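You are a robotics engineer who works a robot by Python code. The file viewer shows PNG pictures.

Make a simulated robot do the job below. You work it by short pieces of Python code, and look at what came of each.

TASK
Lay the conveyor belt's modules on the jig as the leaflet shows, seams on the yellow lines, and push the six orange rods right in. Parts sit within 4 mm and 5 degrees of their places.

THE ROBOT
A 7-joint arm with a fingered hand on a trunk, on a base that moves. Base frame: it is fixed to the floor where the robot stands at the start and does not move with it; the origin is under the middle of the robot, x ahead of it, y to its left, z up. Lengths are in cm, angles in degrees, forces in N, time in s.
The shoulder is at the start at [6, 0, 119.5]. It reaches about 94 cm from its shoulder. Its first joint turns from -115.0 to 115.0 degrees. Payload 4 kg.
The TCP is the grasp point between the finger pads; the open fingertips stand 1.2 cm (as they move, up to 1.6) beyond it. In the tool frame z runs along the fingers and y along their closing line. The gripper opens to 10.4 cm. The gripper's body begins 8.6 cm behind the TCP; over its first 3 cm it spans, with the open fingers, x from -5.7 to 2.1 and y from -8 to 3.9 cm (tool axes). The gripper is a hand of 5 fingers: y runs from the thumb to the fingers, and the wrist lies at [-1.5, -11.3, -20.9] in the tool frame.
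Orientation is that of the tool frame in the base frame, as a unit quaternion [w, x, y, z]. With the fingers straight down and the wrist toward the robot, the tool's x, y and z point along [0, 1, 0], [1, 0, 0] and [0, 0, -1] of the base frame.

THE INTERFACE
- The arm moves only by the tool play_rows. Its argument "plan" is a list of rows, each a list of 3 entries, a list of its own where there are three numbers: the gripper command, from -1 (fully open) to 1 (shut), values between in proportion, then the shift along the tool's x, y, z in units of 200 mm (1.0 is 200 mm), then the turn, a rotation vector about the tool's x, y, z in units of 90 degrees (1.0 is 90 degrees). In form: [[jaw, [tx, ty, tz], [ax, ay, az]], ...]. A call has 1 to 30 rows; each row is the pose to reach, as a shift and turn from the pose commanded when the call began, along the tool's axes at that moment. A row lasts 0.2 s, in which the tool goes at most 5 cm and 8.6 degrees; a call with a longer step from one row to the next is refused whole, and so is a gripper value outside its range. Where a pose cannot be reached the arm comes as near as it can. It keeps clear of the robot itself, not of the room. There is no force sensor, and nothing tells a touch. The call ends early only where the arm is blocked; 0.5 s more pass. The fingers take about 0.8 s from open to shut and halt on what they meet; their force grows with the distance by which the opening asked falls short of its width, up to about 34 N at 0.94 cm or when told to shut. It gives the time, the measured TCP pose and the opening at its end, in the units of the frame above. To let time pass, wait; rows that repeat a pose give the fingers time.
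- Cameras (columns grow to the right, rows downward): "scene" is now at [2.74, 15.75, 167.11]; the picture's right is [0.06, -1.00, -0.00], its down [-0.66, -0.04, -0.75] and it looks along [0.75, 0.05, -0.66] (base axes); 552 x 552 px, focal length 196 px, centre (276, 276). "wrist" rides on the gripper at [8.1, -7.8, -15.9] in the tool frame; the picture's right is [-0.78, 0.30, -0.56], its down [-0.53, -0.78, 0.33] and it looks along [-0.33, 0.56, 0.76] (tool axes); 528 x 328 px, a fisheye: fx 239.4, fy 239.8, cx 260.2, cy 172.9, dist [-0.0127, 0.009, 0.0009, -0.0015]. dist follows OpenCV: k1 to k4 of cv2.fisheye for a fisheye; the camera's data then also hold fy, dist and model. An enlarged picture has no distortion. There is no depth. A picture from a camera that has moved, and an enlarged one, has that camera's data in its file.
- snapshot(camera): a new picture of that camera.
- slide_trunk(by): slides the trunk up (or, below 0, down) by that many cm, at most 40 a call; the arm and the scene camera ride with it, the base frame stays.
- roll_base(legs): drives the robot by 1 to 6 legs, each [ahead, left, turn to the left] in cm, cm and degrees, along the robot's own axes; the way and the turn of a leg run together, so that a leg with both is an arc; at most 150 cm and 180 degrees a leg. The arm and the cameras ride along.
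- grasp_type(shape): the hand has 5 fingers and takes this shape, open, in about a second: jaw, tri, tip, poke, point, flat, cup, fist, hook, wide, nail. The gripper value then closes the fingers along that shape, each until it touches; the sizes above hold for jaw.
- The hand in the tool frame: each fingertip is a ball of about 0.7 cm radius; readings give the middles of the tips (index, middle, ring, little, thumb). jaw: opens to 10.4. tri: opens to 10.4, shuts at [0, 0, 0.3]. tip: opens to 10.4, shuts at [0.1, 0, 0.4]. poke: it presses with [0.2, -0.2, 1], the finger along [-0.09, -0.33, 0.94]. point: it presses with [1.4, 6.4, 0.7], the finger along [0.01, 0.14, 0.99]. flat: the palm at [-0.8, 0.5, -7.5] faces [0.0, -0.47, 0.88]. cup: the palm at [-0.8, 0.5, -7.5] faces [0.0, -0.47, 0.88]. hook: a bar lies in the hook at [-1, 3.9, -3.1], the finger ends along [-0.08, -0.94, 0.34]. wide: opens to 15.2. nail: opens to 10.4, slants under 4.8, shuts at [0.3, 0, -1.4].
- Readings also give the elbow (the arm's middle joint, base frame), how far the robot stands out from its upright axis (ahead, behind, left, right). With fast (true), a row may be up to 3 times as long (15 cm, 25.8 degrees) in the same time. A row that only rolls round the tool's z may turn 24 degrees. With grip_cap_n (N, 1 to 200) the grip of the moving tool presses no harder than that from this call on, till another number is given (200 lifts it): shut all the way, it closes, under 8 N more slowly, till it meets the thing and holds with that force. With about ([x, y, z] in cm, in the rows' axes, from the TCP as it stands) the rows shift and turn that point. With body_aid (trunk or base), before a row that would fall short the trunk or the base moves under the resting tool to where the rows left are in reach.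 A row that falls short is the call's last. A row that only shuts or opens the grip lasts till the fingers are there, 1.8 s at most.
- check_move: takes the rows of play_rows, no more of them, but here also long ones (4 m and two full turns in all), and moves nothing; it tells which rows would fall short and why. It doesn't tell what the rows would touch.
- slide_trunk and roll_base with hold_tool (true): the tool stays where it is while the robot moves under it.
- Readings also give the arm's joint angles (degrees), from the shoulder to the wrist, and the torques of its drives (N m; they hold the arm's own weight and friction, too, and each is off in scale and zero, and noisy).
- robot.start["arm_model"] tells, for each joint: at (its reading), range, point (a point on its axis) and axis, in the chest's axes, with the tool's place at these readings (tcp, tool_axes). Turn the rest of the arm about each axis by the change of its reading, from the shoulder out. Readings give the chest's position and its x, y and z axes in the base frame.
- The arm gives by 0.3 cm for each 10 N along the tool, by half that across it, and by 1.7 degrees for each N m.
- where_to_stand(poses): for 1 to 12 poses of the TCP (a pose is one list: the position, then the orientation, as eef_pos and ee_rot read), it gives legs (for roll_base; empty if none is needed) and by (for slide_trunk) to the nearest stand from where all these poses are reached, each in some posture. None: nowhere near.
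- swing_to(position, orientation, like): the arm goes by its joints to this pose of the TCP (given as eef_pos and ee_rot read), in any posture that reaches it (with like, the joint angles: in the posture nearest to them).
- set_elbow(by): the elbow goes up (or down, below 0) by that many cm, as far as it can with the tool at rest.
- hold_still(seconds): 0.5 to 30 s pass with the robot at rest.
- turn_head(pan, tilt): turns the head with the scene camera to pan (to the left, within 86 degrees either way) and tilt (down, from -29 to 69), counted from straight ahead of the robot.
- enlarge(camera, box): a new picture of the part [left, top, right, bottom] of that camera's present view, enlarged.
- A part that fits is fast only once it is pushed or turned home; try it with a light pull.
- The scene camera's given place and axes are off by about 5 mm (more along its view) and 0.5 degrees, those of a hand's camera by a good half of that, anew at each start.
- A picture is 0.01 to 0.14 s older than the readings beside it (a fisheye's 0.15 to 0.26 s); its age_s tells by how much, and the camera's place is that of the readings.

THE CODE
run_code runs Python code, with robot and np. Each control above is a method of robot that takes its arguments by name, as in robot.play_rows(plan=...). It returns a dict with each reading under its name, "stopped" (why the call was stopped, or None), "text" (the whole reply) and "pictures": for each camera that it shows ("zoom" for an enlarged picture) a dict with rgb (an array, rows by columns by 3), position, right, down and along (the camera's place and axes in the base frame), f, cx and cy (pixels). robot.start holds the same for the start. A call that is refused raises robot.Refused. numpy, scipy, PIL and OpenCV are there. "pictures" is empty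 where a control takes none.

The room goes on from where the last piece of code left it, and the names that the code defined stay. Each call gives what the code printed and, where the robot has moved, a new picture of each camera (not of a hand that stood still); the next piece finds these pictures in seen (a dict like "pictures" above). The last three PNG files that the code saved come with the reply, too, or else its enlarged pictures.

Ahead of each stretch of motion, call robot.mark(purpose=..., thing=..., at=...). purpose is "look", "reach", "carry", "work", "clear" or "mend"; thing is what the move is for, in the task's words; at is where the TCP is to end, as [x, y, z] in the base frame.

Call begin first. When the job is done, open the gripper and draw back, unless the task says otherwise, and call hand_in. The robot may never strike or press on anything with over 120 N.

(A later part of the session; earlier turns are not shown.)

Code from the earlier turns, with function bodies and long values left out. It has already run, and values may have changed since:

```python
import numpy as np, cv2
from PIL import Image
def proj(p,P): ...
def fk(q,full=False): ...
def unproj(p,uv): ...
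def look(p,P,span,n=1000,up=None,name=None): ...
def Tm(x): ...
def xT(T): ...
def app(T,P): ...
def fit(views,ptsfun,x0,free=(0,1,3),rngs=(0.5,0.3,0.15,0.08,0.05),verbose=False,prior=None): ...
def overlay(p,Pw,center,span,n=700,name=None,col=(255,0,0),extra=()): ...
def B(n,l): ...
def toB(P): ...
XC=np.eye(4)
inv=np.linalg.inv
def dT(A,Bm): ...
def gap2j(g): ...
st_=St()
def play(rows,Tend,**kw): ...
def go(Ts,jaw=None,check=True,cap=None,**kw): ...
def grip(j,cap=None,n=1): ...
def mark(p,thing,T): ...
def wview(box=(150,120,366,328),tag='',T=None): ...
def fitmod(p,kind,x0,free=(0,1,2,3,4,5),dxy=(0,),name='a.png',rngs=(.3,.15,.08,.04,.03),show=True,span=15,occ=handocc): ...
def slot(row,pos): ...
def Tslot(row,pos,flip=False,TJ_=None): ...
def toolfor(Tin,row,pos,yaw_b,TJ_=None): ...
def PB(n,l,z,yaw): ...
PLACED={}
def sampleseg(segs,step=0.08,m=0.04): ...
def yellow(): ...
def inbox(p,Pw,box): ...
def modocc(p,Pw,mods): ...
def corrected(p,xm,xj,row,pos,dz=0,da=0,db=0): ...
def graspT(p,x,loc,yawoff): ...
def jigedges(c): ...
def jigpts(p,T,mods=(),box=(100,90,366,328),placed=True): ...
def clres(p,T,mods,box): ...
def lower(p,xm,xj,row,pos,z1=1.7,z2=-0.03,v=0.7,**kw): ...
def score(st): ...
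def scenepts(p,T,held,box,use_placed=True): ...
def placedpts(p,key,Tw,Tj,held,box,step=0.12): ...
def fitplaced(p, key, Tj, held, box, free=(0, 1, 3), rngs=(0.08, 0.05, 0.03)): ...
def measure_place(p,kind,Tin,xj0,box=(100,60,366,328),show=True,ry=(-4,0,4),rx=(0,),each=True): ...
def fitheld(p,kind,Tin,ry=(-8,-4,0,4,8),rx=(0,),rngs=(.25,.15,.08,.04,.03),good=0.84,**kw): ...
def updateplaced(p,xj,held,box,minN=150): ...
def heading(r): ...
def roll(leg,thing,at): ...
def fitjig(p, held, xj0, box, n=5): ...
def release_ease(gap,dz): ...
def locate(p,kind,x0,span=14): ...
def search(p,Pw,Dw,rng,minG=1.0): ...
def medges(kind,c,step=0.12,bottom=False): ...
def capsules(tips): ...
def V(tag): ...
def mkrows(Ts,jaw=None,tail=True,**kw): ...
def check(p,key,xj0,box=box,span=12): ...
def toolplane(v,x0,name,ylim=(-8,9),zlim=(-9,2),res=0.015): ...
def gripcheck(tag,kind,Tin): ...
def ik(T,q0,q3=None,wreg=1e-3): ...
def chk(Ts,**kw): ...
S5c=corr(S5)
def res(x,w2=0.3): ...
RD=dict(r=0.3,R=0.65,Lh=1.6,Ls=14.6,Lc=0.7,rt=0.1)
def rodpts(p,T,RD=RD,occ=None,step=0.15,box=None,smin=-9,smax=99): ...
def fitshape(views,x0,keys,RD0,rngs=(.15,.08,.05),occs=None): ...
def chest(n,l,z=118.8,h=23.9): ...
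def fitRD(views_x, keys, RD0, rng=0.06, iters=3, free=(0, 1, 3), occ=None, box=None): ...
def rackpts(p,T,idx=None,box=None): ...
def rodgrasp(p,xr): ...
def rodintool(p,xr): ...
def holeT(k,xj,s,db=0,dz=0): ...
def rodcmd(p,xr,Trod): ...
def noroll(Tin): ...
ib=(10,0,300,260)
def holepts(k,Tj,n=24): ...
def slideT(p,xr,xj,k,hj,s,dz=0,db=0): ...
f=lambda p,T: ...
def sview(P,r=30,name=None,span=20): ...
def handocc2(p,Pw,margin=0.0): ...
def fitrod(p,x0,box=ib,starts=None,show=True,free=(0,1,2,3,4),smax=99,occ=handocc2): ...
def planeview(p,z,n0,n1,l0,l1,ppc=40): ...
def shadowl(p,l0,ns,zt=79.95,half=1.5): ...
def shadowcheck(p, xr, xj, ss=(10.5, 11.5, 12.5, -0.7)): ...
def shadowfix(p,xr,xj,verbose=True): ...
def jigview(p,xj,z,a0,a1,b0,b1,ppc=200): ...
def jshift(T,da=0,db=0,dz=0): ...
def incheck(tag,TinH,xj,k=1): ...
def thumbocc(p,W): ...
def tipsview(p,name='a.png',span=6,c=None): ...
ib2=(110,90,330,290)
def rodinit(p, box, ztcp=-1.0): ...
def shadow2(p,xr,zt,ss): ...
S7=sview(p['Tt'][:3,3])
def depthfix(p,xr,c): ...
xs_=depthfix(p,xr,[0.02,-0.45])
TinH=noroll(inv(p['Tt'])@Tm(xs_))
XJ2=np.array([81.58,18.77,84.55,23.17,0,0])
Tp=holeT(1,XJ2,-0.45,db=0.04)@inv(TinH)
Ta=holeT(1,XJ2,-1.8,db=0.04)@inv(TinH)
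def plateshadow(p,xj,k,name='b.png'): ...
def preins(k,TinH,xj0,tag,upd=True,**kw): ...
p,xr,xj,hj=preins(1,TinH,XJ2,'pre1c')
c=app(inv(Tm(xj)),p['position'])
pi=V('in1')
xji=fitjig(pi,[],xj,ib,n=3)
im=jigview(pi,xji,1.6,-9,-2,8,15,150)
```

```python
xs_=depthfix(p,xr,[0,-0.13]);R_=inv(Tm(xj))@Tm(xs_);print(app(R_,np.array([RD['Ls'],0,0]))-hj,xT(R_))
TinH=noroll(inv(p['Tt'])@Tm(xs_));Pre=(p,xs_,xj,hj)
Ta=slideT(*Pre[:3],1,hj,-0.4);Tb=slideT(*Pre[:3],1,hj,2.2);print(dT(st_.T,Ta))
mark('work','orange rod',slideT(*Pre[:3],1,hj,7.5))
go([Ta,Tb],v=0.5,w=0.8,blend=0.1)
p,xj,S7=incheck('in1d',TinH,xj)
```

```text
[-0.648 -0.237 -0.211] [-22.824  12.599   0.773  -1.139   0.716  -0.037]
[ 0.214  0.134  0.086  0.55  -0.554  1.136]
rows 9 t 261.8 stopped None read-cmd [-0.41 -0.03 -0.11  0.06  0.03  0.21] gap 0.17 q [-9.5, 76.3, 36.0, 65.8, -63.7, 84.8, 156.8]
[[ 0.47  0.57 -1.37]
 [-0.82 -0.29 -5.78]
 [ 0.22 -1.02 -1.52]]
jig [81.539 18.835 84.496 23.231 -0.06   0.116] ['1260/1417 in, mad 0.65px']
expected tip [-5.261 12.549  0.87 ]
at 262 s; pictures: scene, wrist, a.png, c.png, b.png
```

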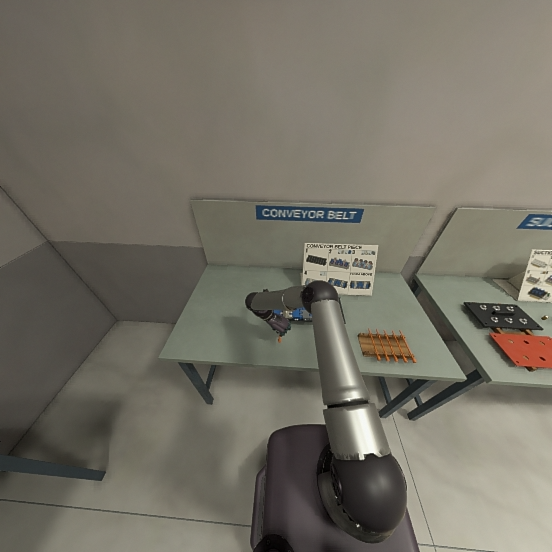

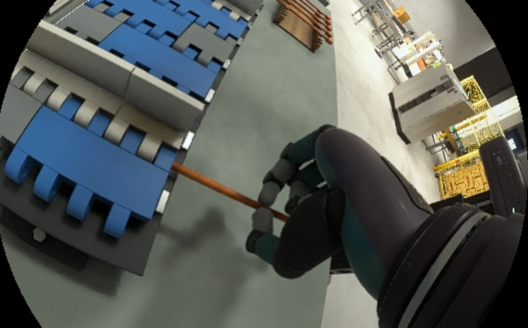

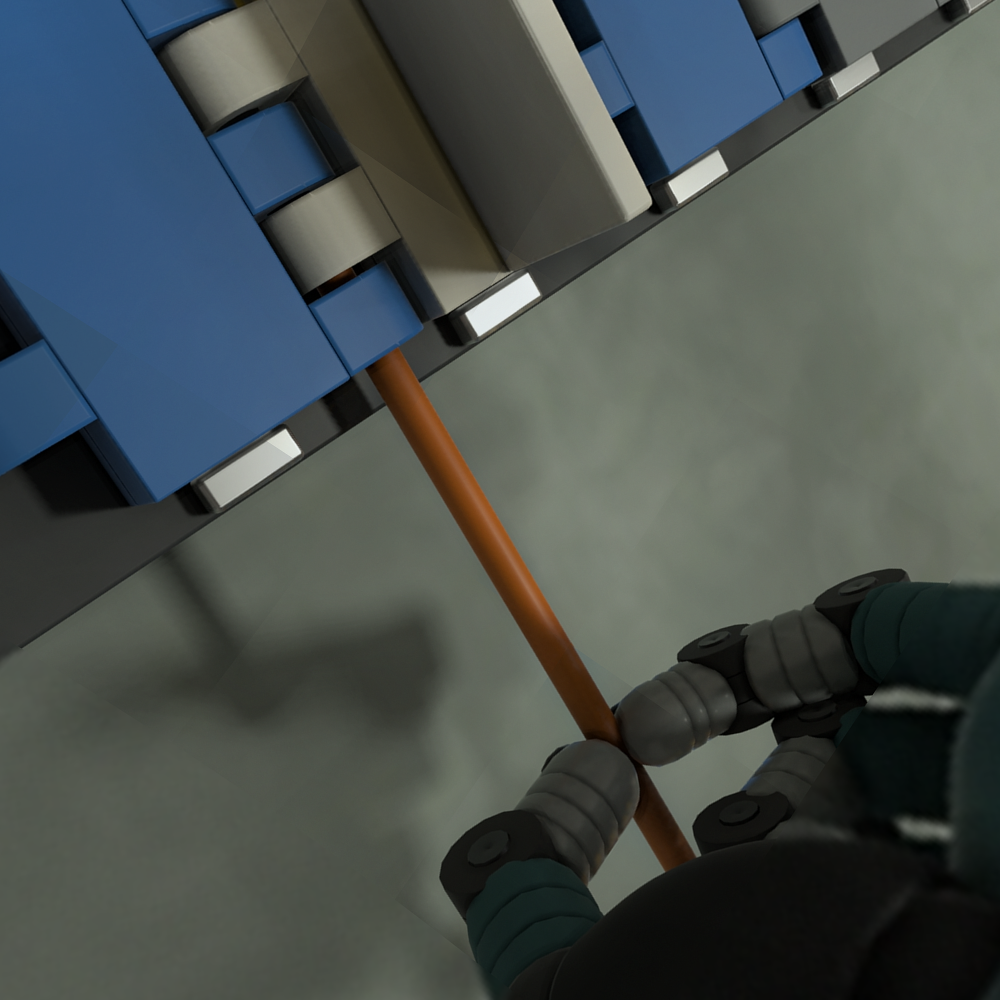

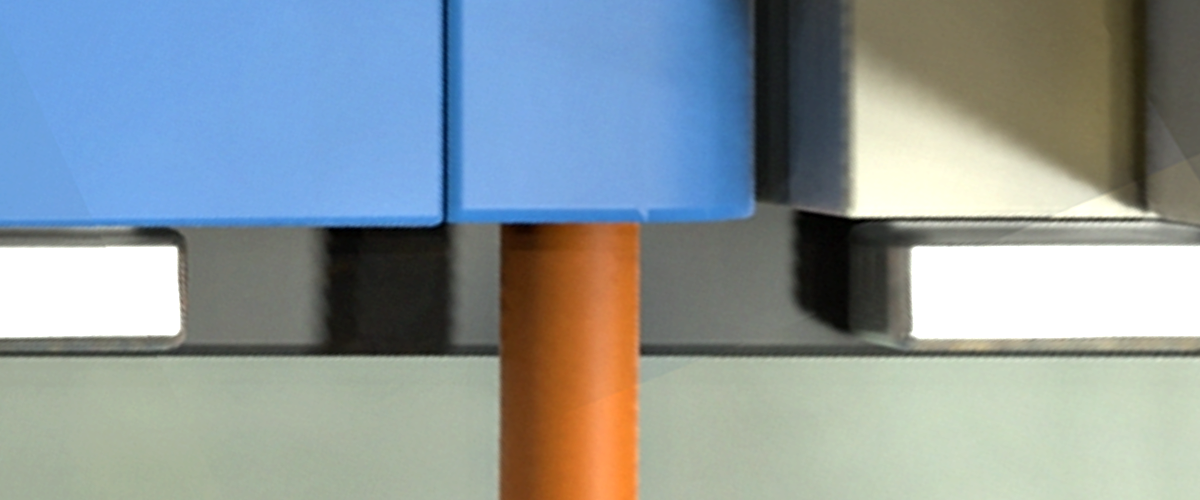

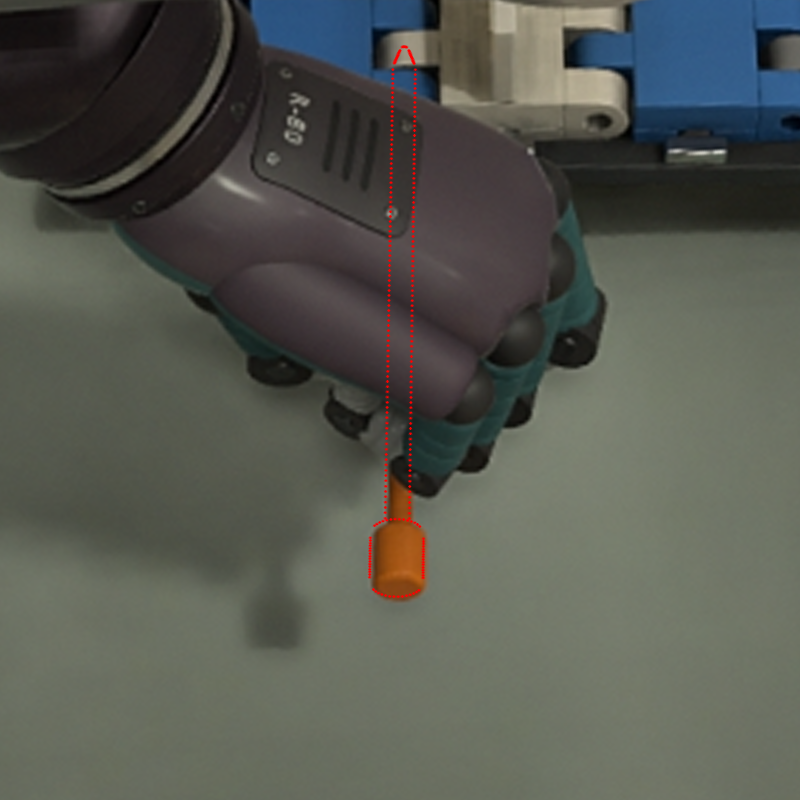

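```python
go(jshift(slideT(*Pre[:3],1,hj,7.6),0,0,-0.04),v=1.2)
p,xj,S7=incheck('in1e',TinH,xj)
```

```text
rows 7 t 263.7 stopped None read-cmd [-0.19 -0.01 -0.01  0.06  0.03  0.21] gap 0.09 q [-11.7, 82.0, 35.3, 49.7, -64.4, 88.3, 147.2]
[[ 0.37  0.59 -1.47]
 [-0.82 -0.29 -5.78]
 [ 0.22 -1.02 -1.52]]
jig [81.573 18.829 84.558 23.212 -0.167  0.125] ['1641/1826 in, mad 0.61px']
expected tip [ 0.21  12.505  0.848]
at 264 s; pictures: scene, wrist, a.png, c.png, b.png
```

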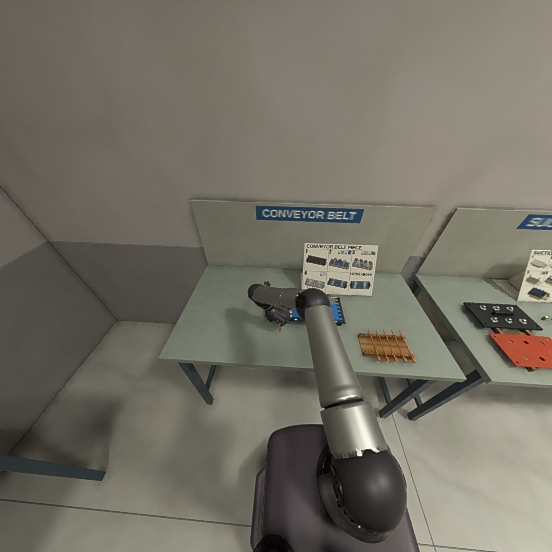

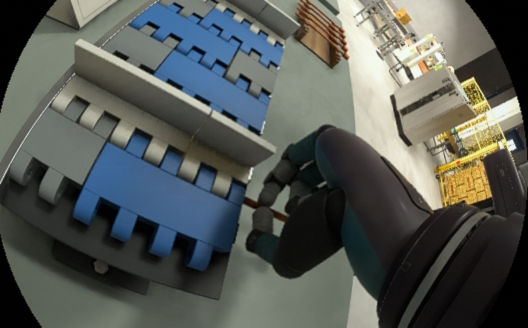

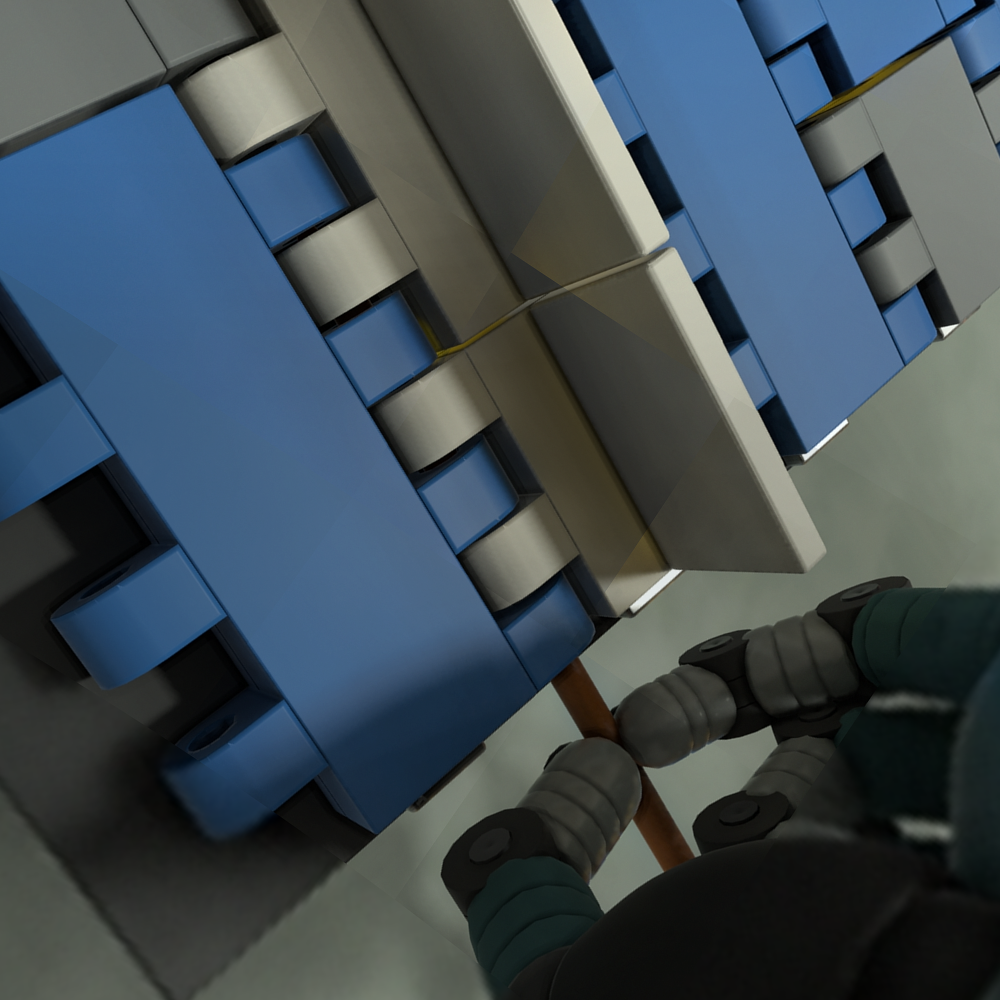

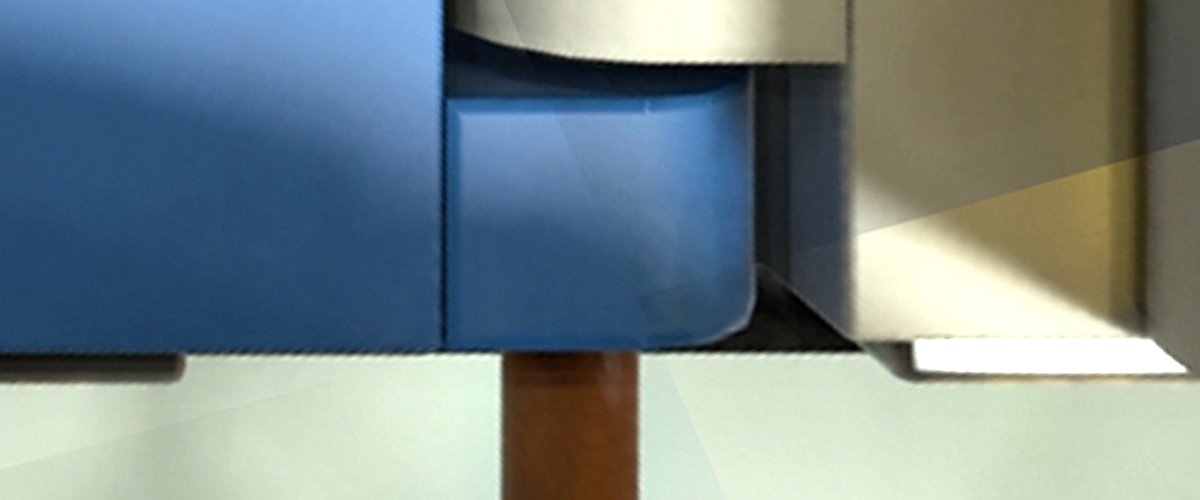

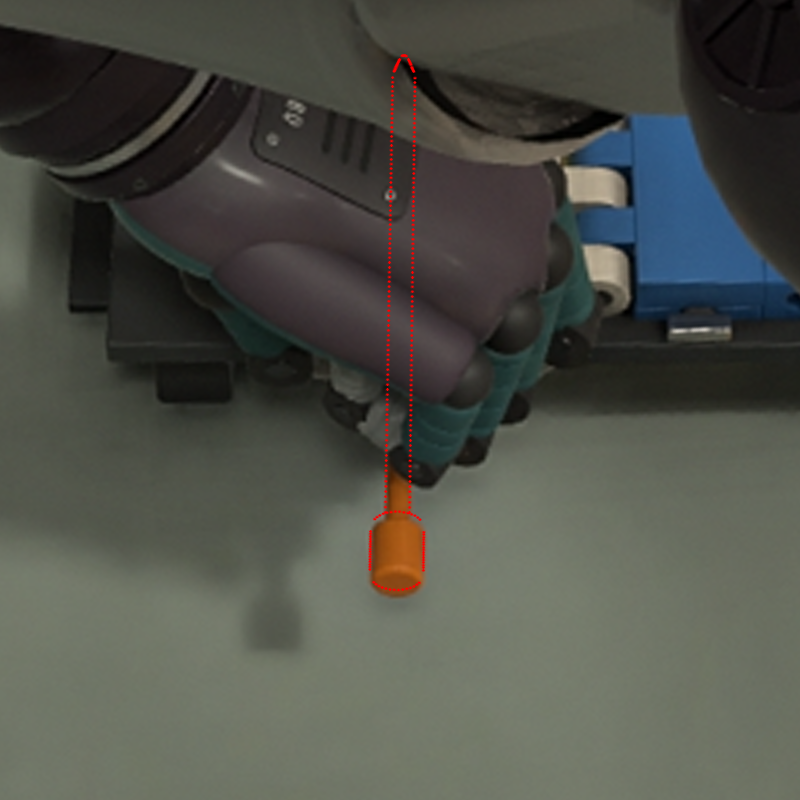

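```python
Tin_=st_.T.copy();print(app(inv(Tm(xj))@p['Tt'],p['tips'][[0,4]]))
Tbk=jshift(Tin_,-7.5,0,-0.35)
mark('reach','orange rod',Tbk)
grip(gap2j(2.1),n=1)
go([jshift(Tin_,-5,0,-0.05),Tbk],v=2.2,tail=False)
grip(gap2j(0.25),n=1)
p=wview(ib,'behind1');print(p['tips'][[0,4]]);xj=fitjig(p,[],xj,ib,n=3);print(app(inv(Tm(xj))@p['Tt'],p['tips'][[0,4]]))
look(p,app(p['Tt'],np.array([3,0,-1.])),14,1000,name='a.png');
```

```text
[[-9.657 11.871  1.141]
 [-9.609 13.487  1.197]]
rows 1 t 265.1 stopped None read-cmd [-0.19 -0.    0.    0.08 -0.09  0.1 ] gap 2.14 q [-11.7, 82.0, 35.3, 49.7, -64.4, 88.3, 147.2]
tips [[0.23, 1.71, -1.43], [-0.91, -0.41, -4.73], [-2.58, -0.62, -5.73], [-3.62, -0.85, -6.22], [0.3, -1.93, -1.39]]
rows 5 t 266.8 stopped None read-cmd [-0.16 -0.15  0.    0.19 -0.07  0.1 ] gap 2.14 q [-8.5, 75.5, 37.2, 70.7, -64.8, 83.9, 160.5]
rows 1 t 268.4 stopped None read-cmd [-0.17 -0.16  0.    0.08 -0.09  0.21] gap 0.31 q [-8.5, 75.5, 37.2, 70.6, -64.8, 83.9, 160.4]
tips [[0.46, 0.61, -1.56], [-0.92, -0.4, -5.05], [-2.49, -0.67, -5.78], [-3.61, -0.77, -6.55], [0.31, -0.89, -1.68]]
[[ 0.46  0.61 -1.56]
 [ 0.31 -0.89 -1.68]]
jig [81.552 18.748 84.601 23.168 -0.157  0.013] ['927/1171 in, mad 0.67px']
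[[-17.054  11.826   0.885]
 [-17.02   13.333   1.013]]
at 268 s; pictures: scene, wrist, a.png
```

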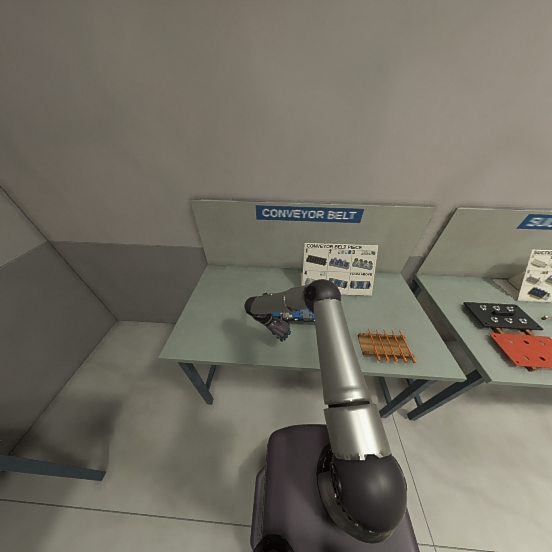

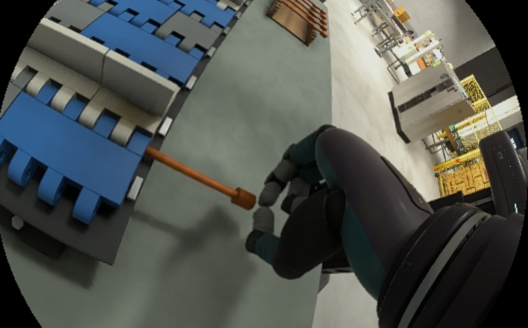

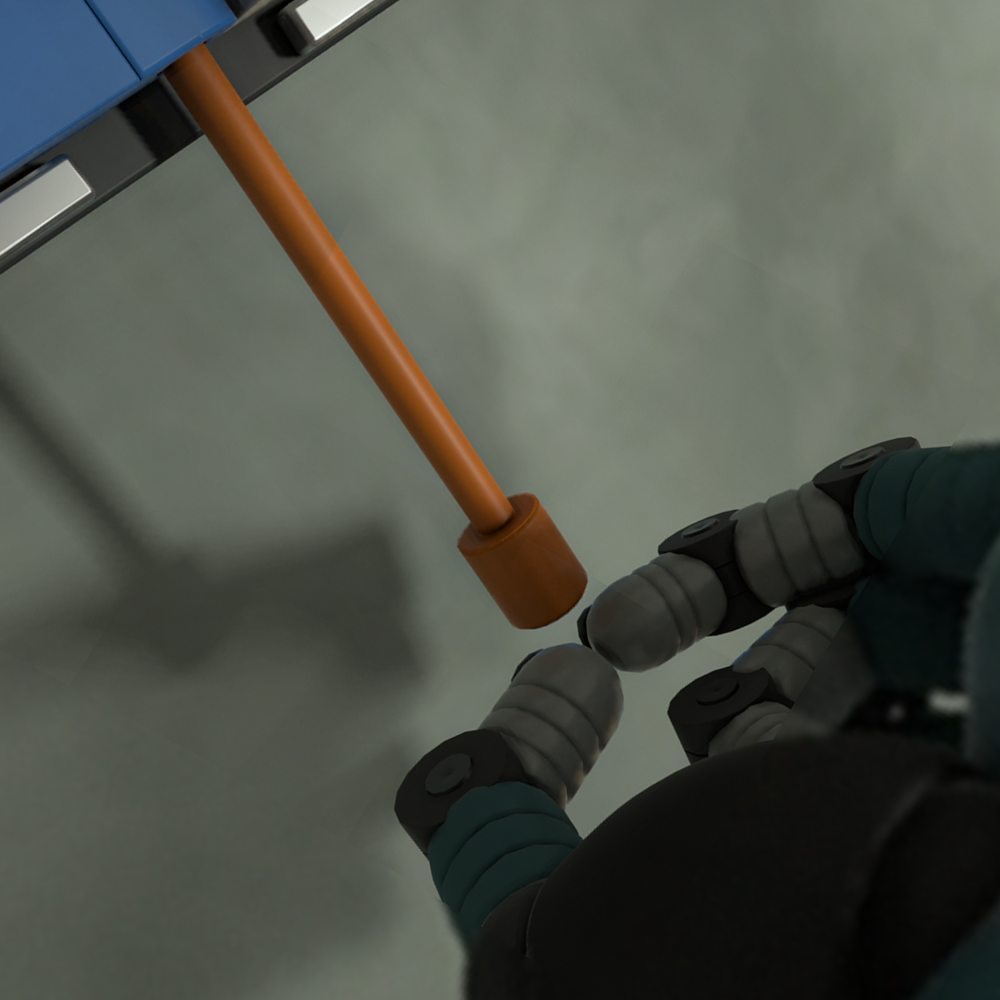

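```python
T0_=st_.T.copy();Te=jshift(T0_,7.65,-0.03,-0.15)
mark('work','orange rod',Te)
q0=np.array(st_.r['joint torques'])
go([jshift(T0_,0.6,-0.03,-0.2),Te],v=1.3,vend=0.25,blend=0.2)
print(st_.r['joint torques'])
hb2=(60,20,320,290)
p=wview(hb2,'home1');print(p['tips'][[0,4]]);xj=fitjig(p,[],xj,hb2,n=3);print(app(inv(Tm(xj))@p['Tt'],p['tips'][[0,4]]))
for key in PLACED:
    x_,s_=fitplaced(p,key,Tm(xj),[],hb2)
    if x_ is not None: print('  ',key,(x_[:4]-np.r_[slot(*key),0]).round(2),s_)
T_=holeT(1,xj,RD['Ls'],0.04)
overlay(p,app(T_,rodpts(p,T_,RD,smax=0.01)[0]),app(p['Tt'],np.array([2,0,-1.])),10,1000,'a.png');
```

```text
rows 9 t 270.9 stopped None read-cmd [-0.23 -0.02 -0.02  0.08 -0.09  0.21] gap 0.3 q [-11.6, 82.6, 36.0, 49.0, -65.1, 88.6, 147.1]
[0.95, -23.93, 2.26, -4.26, -0.5, 0.57, 0.03]
[[ 0.49  0.76 -1.43]
 [ 0.35 -1.09 -1.48]]
jig [81.535 18.786 84.59  23.029  0.007  0.262] ['957/1416 in, mad 0.72px']
[[-9.419 11.661  0.508]
 [-9.338 13.514  0.559]]
   (4, 'Lb') [-0.05 -0.07  0.    0.16] ['281/295 in, mad 0.35px']
   (5, 'Lf') [-0.09 -0.07  0.   -0.1 ] ['322/335 in, mad 0.44px']
   (3, 'Lf') [-0.07  0.03  0.    0.23] ['326/387 in, mad 0.62px']
   (1, 'Lf') [-0.01  0.01  0.    0.48] ['299/582 in, mad 0.95px']
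   (2, 'Lb') [-0.    0.03  0.    0.07] ['350/424 in, mad 0.62px']
   (1, 'Sb') [-0.01  0.01  0.    0.36] ['134/149 in, mad 0.59px']
   (3, 'Sb') [-0.06  0.    0.   -0.03] ['212/214 in, mad 0.36px']
   (4, 'Sf') [-0.15 -0.06  0.    0.08] ['244/267 in, mad 0.45px']
   (2, 'Sf') [ 0.02 -0.02  0.    0.34] ['175/260 in, mad 0.86px']
   (6, 'Sf') [0.05 0.02 0.   0.45] ['115/132 in, mad 0.58px']
at 271 s; pictures: scene, wrist, a.png
```

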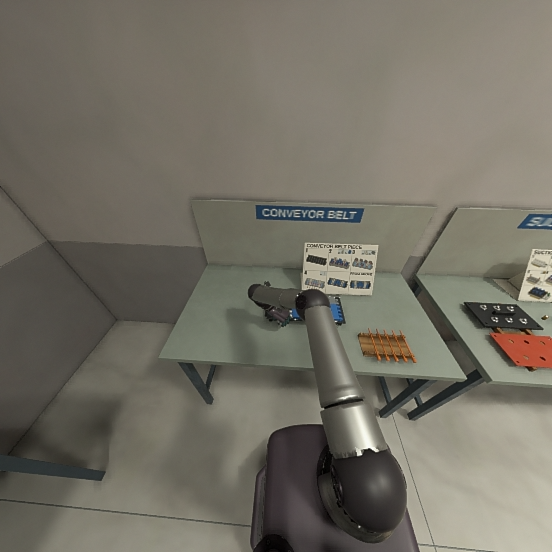

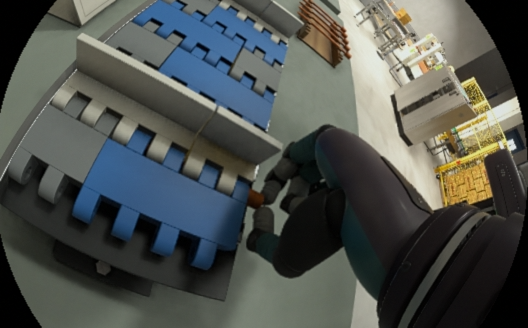

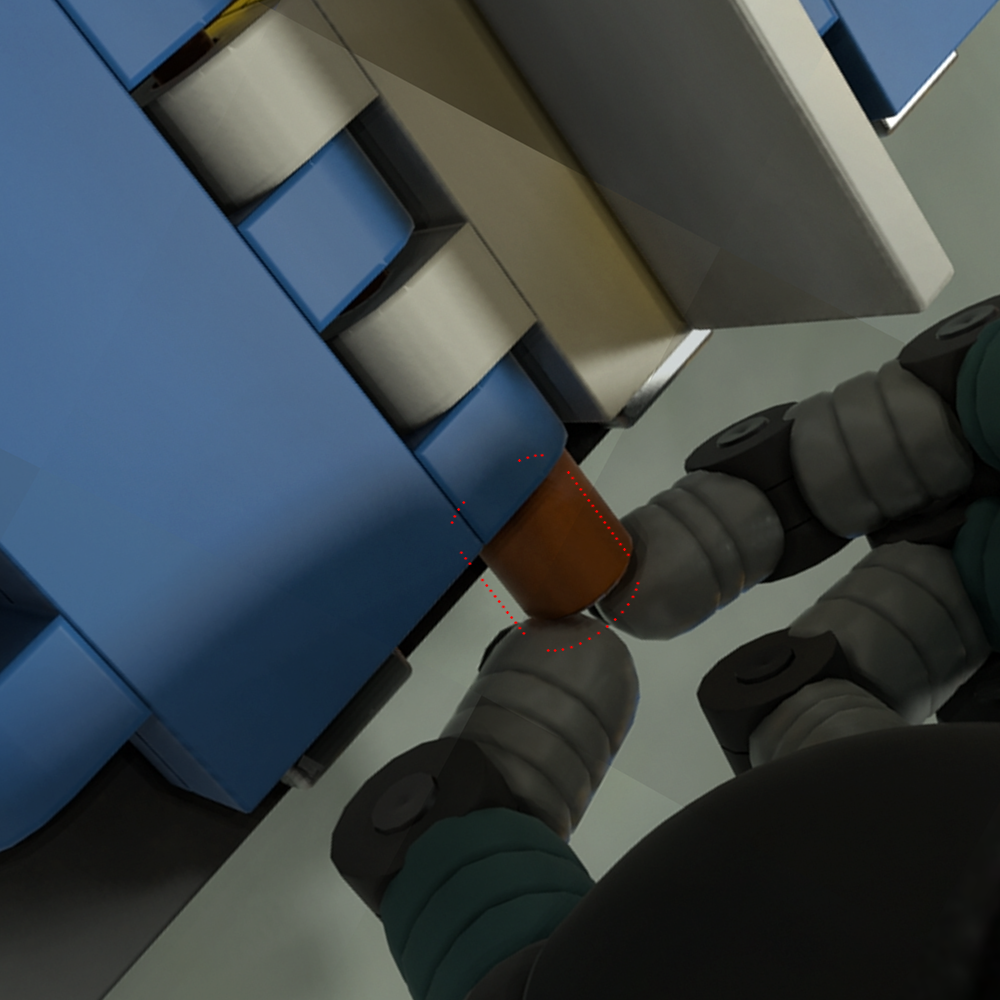

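```python
def fitjig2(p,xj0,box,skip):
    keep={k:PLACED.pop(k) for k in skip}
    try: xj=fitjig(p,[(v[0],Tm(xj0)@v[1]) for v in keep.values()],xj0,box,n=3)
    finally: PLACED.update(keep)
    return xj
xj=fitjig2(p,XJ2,hb2,[(1,'Lf'),(2,'Sf'),(1,'Sb'),(2,'Lb')])
for key in [(1,'Lf'),(2,'Sf'),(1,'Sb'),(2,'Lb')]:
    x_,s_=fitplaced(p,key,Tm(xj),[],hb2,free=range(6),rngs=(.2,.12,.08,.05,.03));print('  ',key,(x_-np.r_[slot(*key),0,0,0]).round(2),s_)
print(app(inv(Tm(xj))@p['Tt'],p['tips'][[0,4]]))
overlay(p,app(Tm(xj),scenepts(p,Tm(xj),[],hb2)[0]),app(Tm(xj),np.array([-2,12,1.])),20,1200,'a.png');
```

```text
jig [81.546 18.735 84.563 23.212 -0.221  0.104] ['727/783 in, mad 0.45px']
   (1, 'Lf') [ 0.14  0.04 -0.01  0.61  0.11  0.34] ['507/553 in, mad 0.52px']
   (2, 'Sf') [ 0.07 -0.03  0.11  0.06  0.13 -1.71] ['211/275 in, mad 0.47px']
   (1, 'Sb') [ 0.11 -0.04 -0.11  0.31 -0.34 -0.74] ['139/153 in, mad 0.20px']
   (2, 'Lb') [ 0.05  0.02  0.09 -0.13  0.15 -1.63] ['380/485 in, mad 0.65px']
[[-9.369 11.74   0.603]
 [-9.282 13.594  0.659]]
at 271 s; pictures: a.png
```

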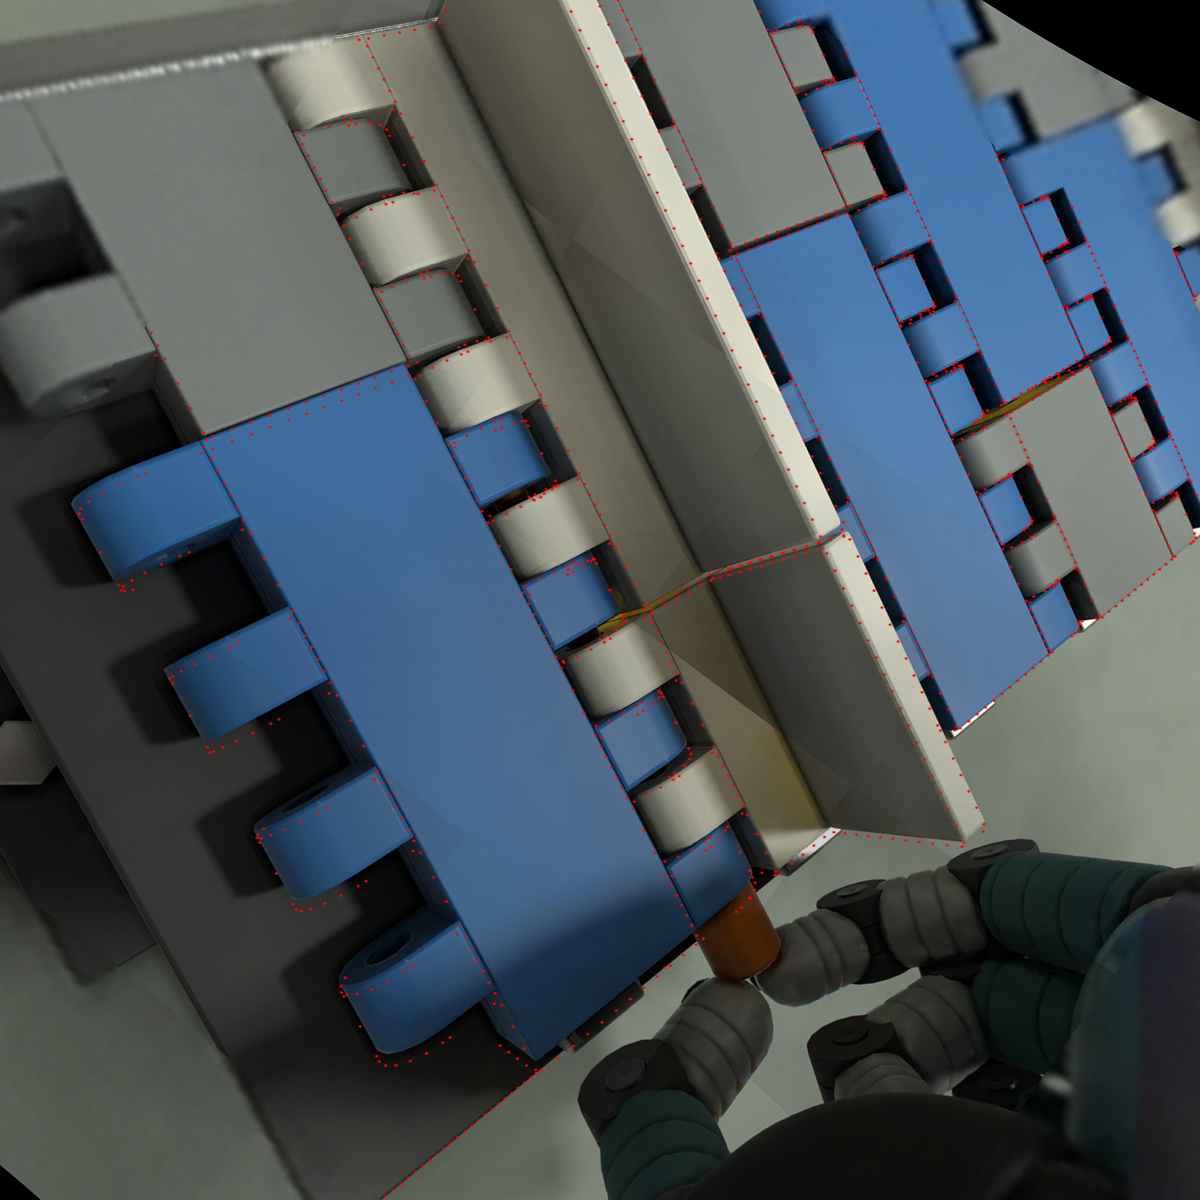

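```python
T0_=st_.T.copy();Tq=jshift(T0_,0.75,-0.08,0.72)
mark('work','orange rod',Tq)
play([[gap2j(1.9),[-0.01,0,0],[0,0,0]]]*1,T0_@Tm([-0.2,0,0,0]))
go([jshift(T0_,-0.1,-0.08,0.72),Tq],jaw=gap2j(1.9),v=0.7,blend=0.2,tail=False)
grip(1,cap=3,n=1)
pA=wview((170,130,320,290),'pull A');print(pA['tips'][[0,4]])
go(jshift(Tq,-0.6),v=0.3)
p=wview(hb2,'pull B');print(p['tips'][[0,4]])
c_=app(Tm(xj),np.array([-7.8,12.5,0.8]))
Image.fromarray(np.hstack([look(pA,c_,6,600)['rgb'],look(p,c_,6,600)['rgb']])).save('a.png')
```

```text
rows 1 t 271.4 stopped None read-cmd [-0.14  0.01  0.06  0.08 -0.09  0.21] gap 1.91 q [-11.5, 82.3, 35.9, 49.8, -65.1, 88.4, 147.5]
rows 3 t 272.6 stopped None read-cmd [-0.1  -0.09 -0.08  0.06  0.03  0.21] gap 1.83 q [-11.9, 82.5, 35.7, 47.2, -64.7, 89.3, 145.5]
rows 1 t 274.1 stopped None read-cmd [-0.1  -0.07 -0.07  0.08 -0.09  0.33] gap 0.82 q [-11.9, 82.5, 35.7, 47.2, -64.7, 89.3, 145.4]
tips [[0.43, 0.94, -1.39], [-0.78, -0.4, -5.21], [-2.51, -0.54, -6.0], [-3.72, -0.69, -6.58], [0.24, -1.25, -1.63]]
[[ 0.43  0.94 -1.39]
 [ 0.24 -1.25 -1.63]]
rows 4 t 275.2 stopped None read-cmd [-0.12 -0.06 -0.01  0.08 -0.09  0.33] gap 0.76 q [-11.6, 81.7, 35.6, 49.4, -64.5, 88.8, 146.7]
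[[ 0.36  0.9  -1.4 ]
 [ 0.33 -1.29 -1.51]]
at 275 s; pictures: scene, wrist, a.png
```

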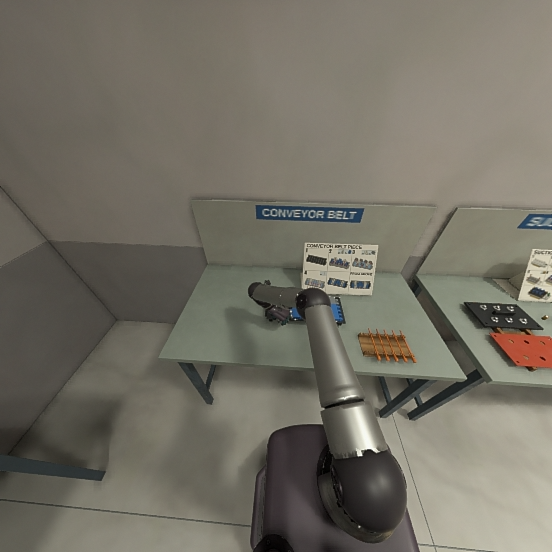

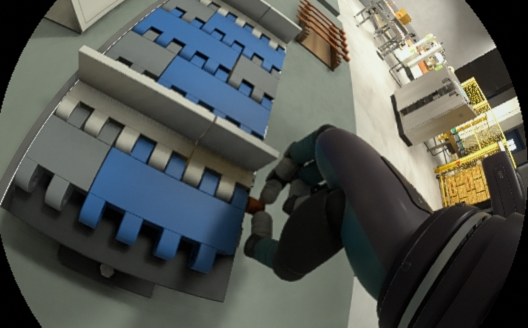

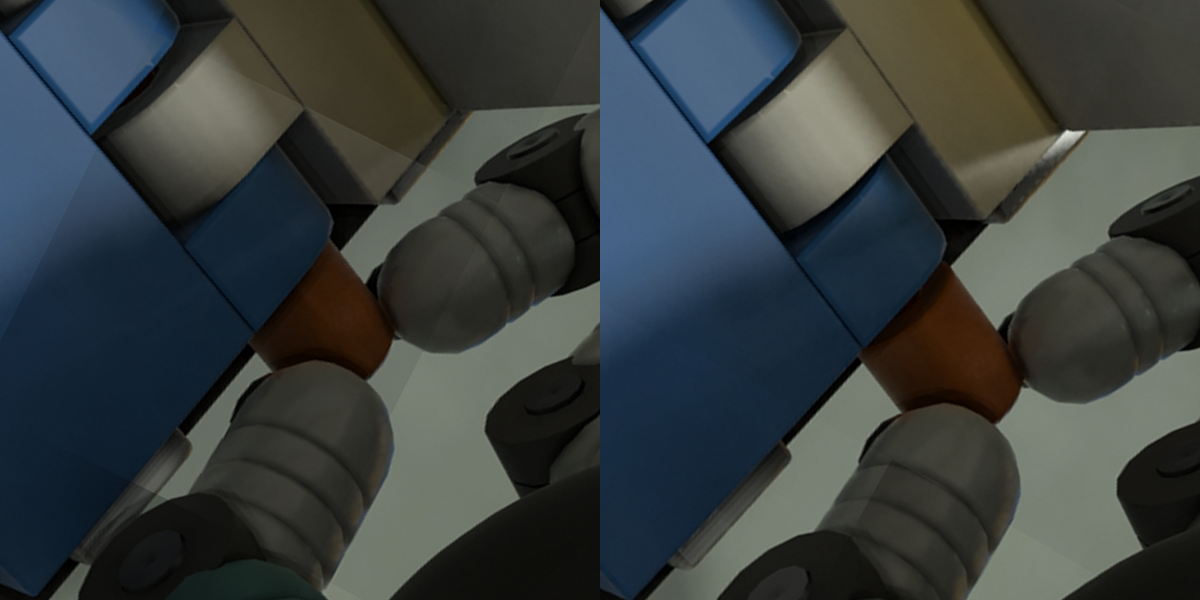

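```python
def headfit(p,xj,k,a0,free=(0,1),show=None):
    q=dict(p);Ti=inv(Tm(xj));q['position']=app(Ti,p['position'])
    for kk in('right','down','along'): q[kk]=Ti[:3,:3]@p[kk]
    if 'Tt' in p: q['Tt']=Ti@p['Tt']
    def f(q,T):
        P,D=rodpts(q,T,RD,smax=-0.55,step=0.06);ok=np.ones(len(P),bool)
        if 'Tt' in q:
            W=app(inv(q['Tt']),app(T,P));c=XC[:3,3];d=W-c;L=np.linalg.norm(d,axis=1);d/=L[:,None]
            for t in q['tips'][[0,4]]:
                s=t-c;ok&=np.linalg.norm(s-d*(d@s)[:,None],axis=1)>0.85
        return P[ok],D[ok]
    best=None
    for da in(-.3,0,.3):
        x,st=fit([q],f,[a0+da,17.5-5*k,0.8,0,0,0],free=free,rngs=(.25,.12,.06))
        if best is None or score(st)>best[0]: best=(score(st),x,st)
    x=best[1];im=overlay(q,app(Tm(x),rodpts(q,Tm(x),RD,smax=0.01)[0]),x[:3],5,600);return x,best[2],im
ims=[]
for q_ in(V('home1'),p):
    xj_=fitjig2(q_,XJ2,hb2,[(1,'Lf'),(2,'Sf'),(1,'Sb'),(2,'Lb')])
    for key in [(1,'Lf'),(2,'Sf'),(1,'Sb'),(2,'Lb')]:
        x_,s_=fitplaced(q_,key,Tm(xj_),[],hb2,free=range(6),rngs=(.2,.12,.08,.05,.03));print('  ',key,(x_-np.r_[slot(*key),0,0,0]).round(2),s_)
    x,st,im=headfit(q_,xj_,1,-7.5);print('neck',x,st);ims.append(im)
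Image.fromarray(np.hstack(ims)).save('a.png')
```

```text
jig [81.546 18.735 84.563 23.212 -0.221  0.104] ['727/783 in, mad 0.45px']
   (1, 'Lf') [ 0.14  0.04 -0.01  0.61  0.11  0.34] ['507/553 in, mad 0.52px']
   (2, 'Sf') [ 0.07 -0.03  0.11  0.06  0.13 -1.71] ['211/275 in, mad 0.47px']
   (1, 'Sb') [ 0.11 -0.04 -0.11  0.31 -0.34 -0.74] ['139/153 in, mad 0.20px']
   (2, 'Lb') [ 0.05  0.02  0.09 -0.13  0.15 -1.63] ['380/485 in, mad 0.65px']
neck [-7.771 12.43   0.8    0.     0.     0.   ] ['14/14 in, mad 0.03px']
jig [81.444 18.731 84.519 23.329 -0.18   0.098] ['810/878 in, mad 0.44px']
   (1, 'Lf') [ 0.07  0.01 -0.01 -0.23  0.09  0.28] ['528/565 in, mad 0.57px']
   (2, 'Sf') [ 0.07 -0.    0.02 -0.07 -0.11 -0.04] ['230/275 in, mad 0.48px']
   (1, 'Sb') [-0.09  0.5   0.86  1.57 -3.2   8.79] ['138/170 in, mad 0.60px']
   (2, 'Lb') [ 0.06  0.05  0.02  0.04 -0.21 -0.1 ] ['417/497 in, mad 0.53px']
neck [-7.694 12.504  0.8    0.     0.     0.   ] ['21/21 in, mad 0.05px']
at 275 s; pictures: a.png
```

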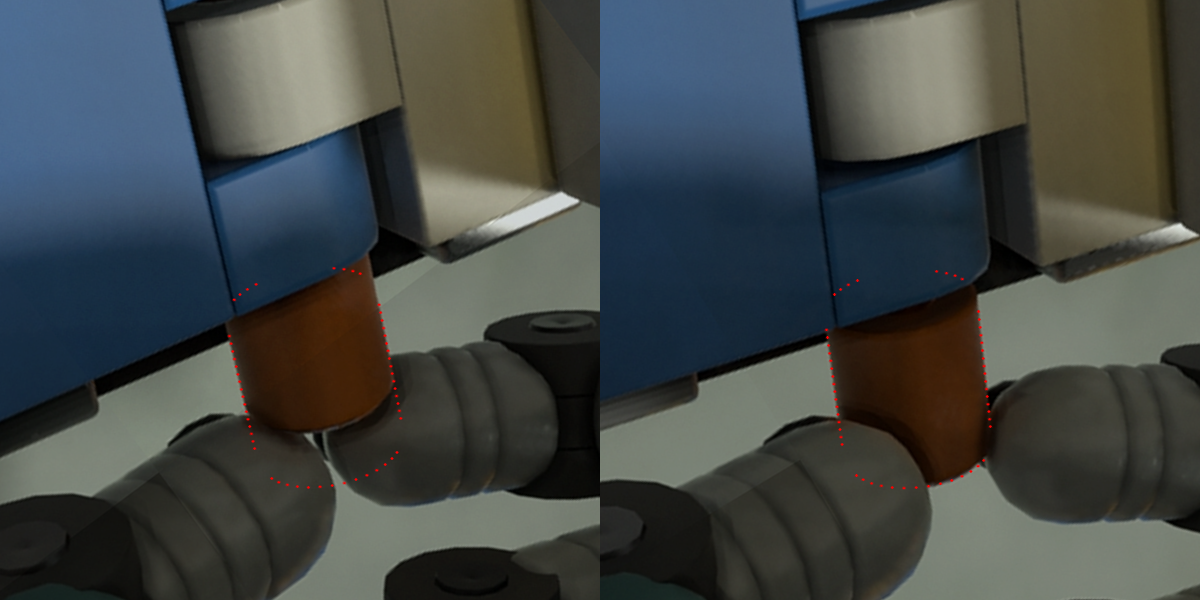

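```python
def jac(q):
    q=np.array(q,float);J=[]
    for i in range(7):
        d=np.zeros(7);d[i]=0.1;J.append((fk(q+d)[:3,3]-fk(q-d)[:3,3])/100/np.radians(0.2))
    return np.array(J)   # 7x3, chest axes, m
for t in('in1d','in1e','behind1','home1','pull A','pull B'):
    r_=V(t)['r'];print(t,r_['joint angles'],r_['joint torques'])
J=jac(V('home1')['r']['joint angles']);print(J.round(2))
dt=np.array(V('home1')['r']['joint torques'])-V('in1e')['r']['joint torques'];print(np.linalg.lstsq(J,dt,rcond=None)[0])
pl=V('front face')
S_=S5c
look(S5c,np.r_[B(103,-35),92],50,1200,name='a.png');
```

```text
in1d [-9.5, 76.3, 36.0, 65.8, -63.7, 84.8, 156.8] [0.47, -21.74, 2.99, -4.04, -0.33, 0.66, 0.01]
in1e [-11.7, 82.0, 35.3, 49.7, -64.4, 88.3, 147.2] [0.33, -22.95, 2.26, -4.57, -0.42, 0.74, 0.05]
behind1 [-8.5, 75.5, 37.2, 70.6, -64.8, 83.9, 160.4] [0.66, -21.44, 3.58, -3.2, -0.25, 0.71, 0.05]
home1 [-11.6, 82.6, 36.0, 49.0, -65.1, 88.6, 147.1] [0.95, -23.93, 2.26, -4.26, -0.5, 0.57, 0.03]
pull A [-11.9, 82.5, 35.7, 47.2, -64.7, 89.3, 145.4] [0.66, -23.75, 2.3, -4.38, -0.42, 0.65, 0.06]
pull B [-11.6, 81.7, 35.6, 49.4, -64.5, 88.8, 146.7] [0.36, -23.78, 2.51, -4.03, -0.3, 0.64, 0.07]
[[ 0.16 -0.56  0.  ]
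 [-0.34 -0.07 -0.58]
 [-0.09  0.41  0.04]
 [-0.36  0.03 -0.19]
 [-0.18  0.13 -0.07]
 [-0.15 -0.16  0.09]
 [ 0.03 -0.02  0.01]]
[-0.391 -0.642  1.603]
at 275 s; pictures: a.png
```

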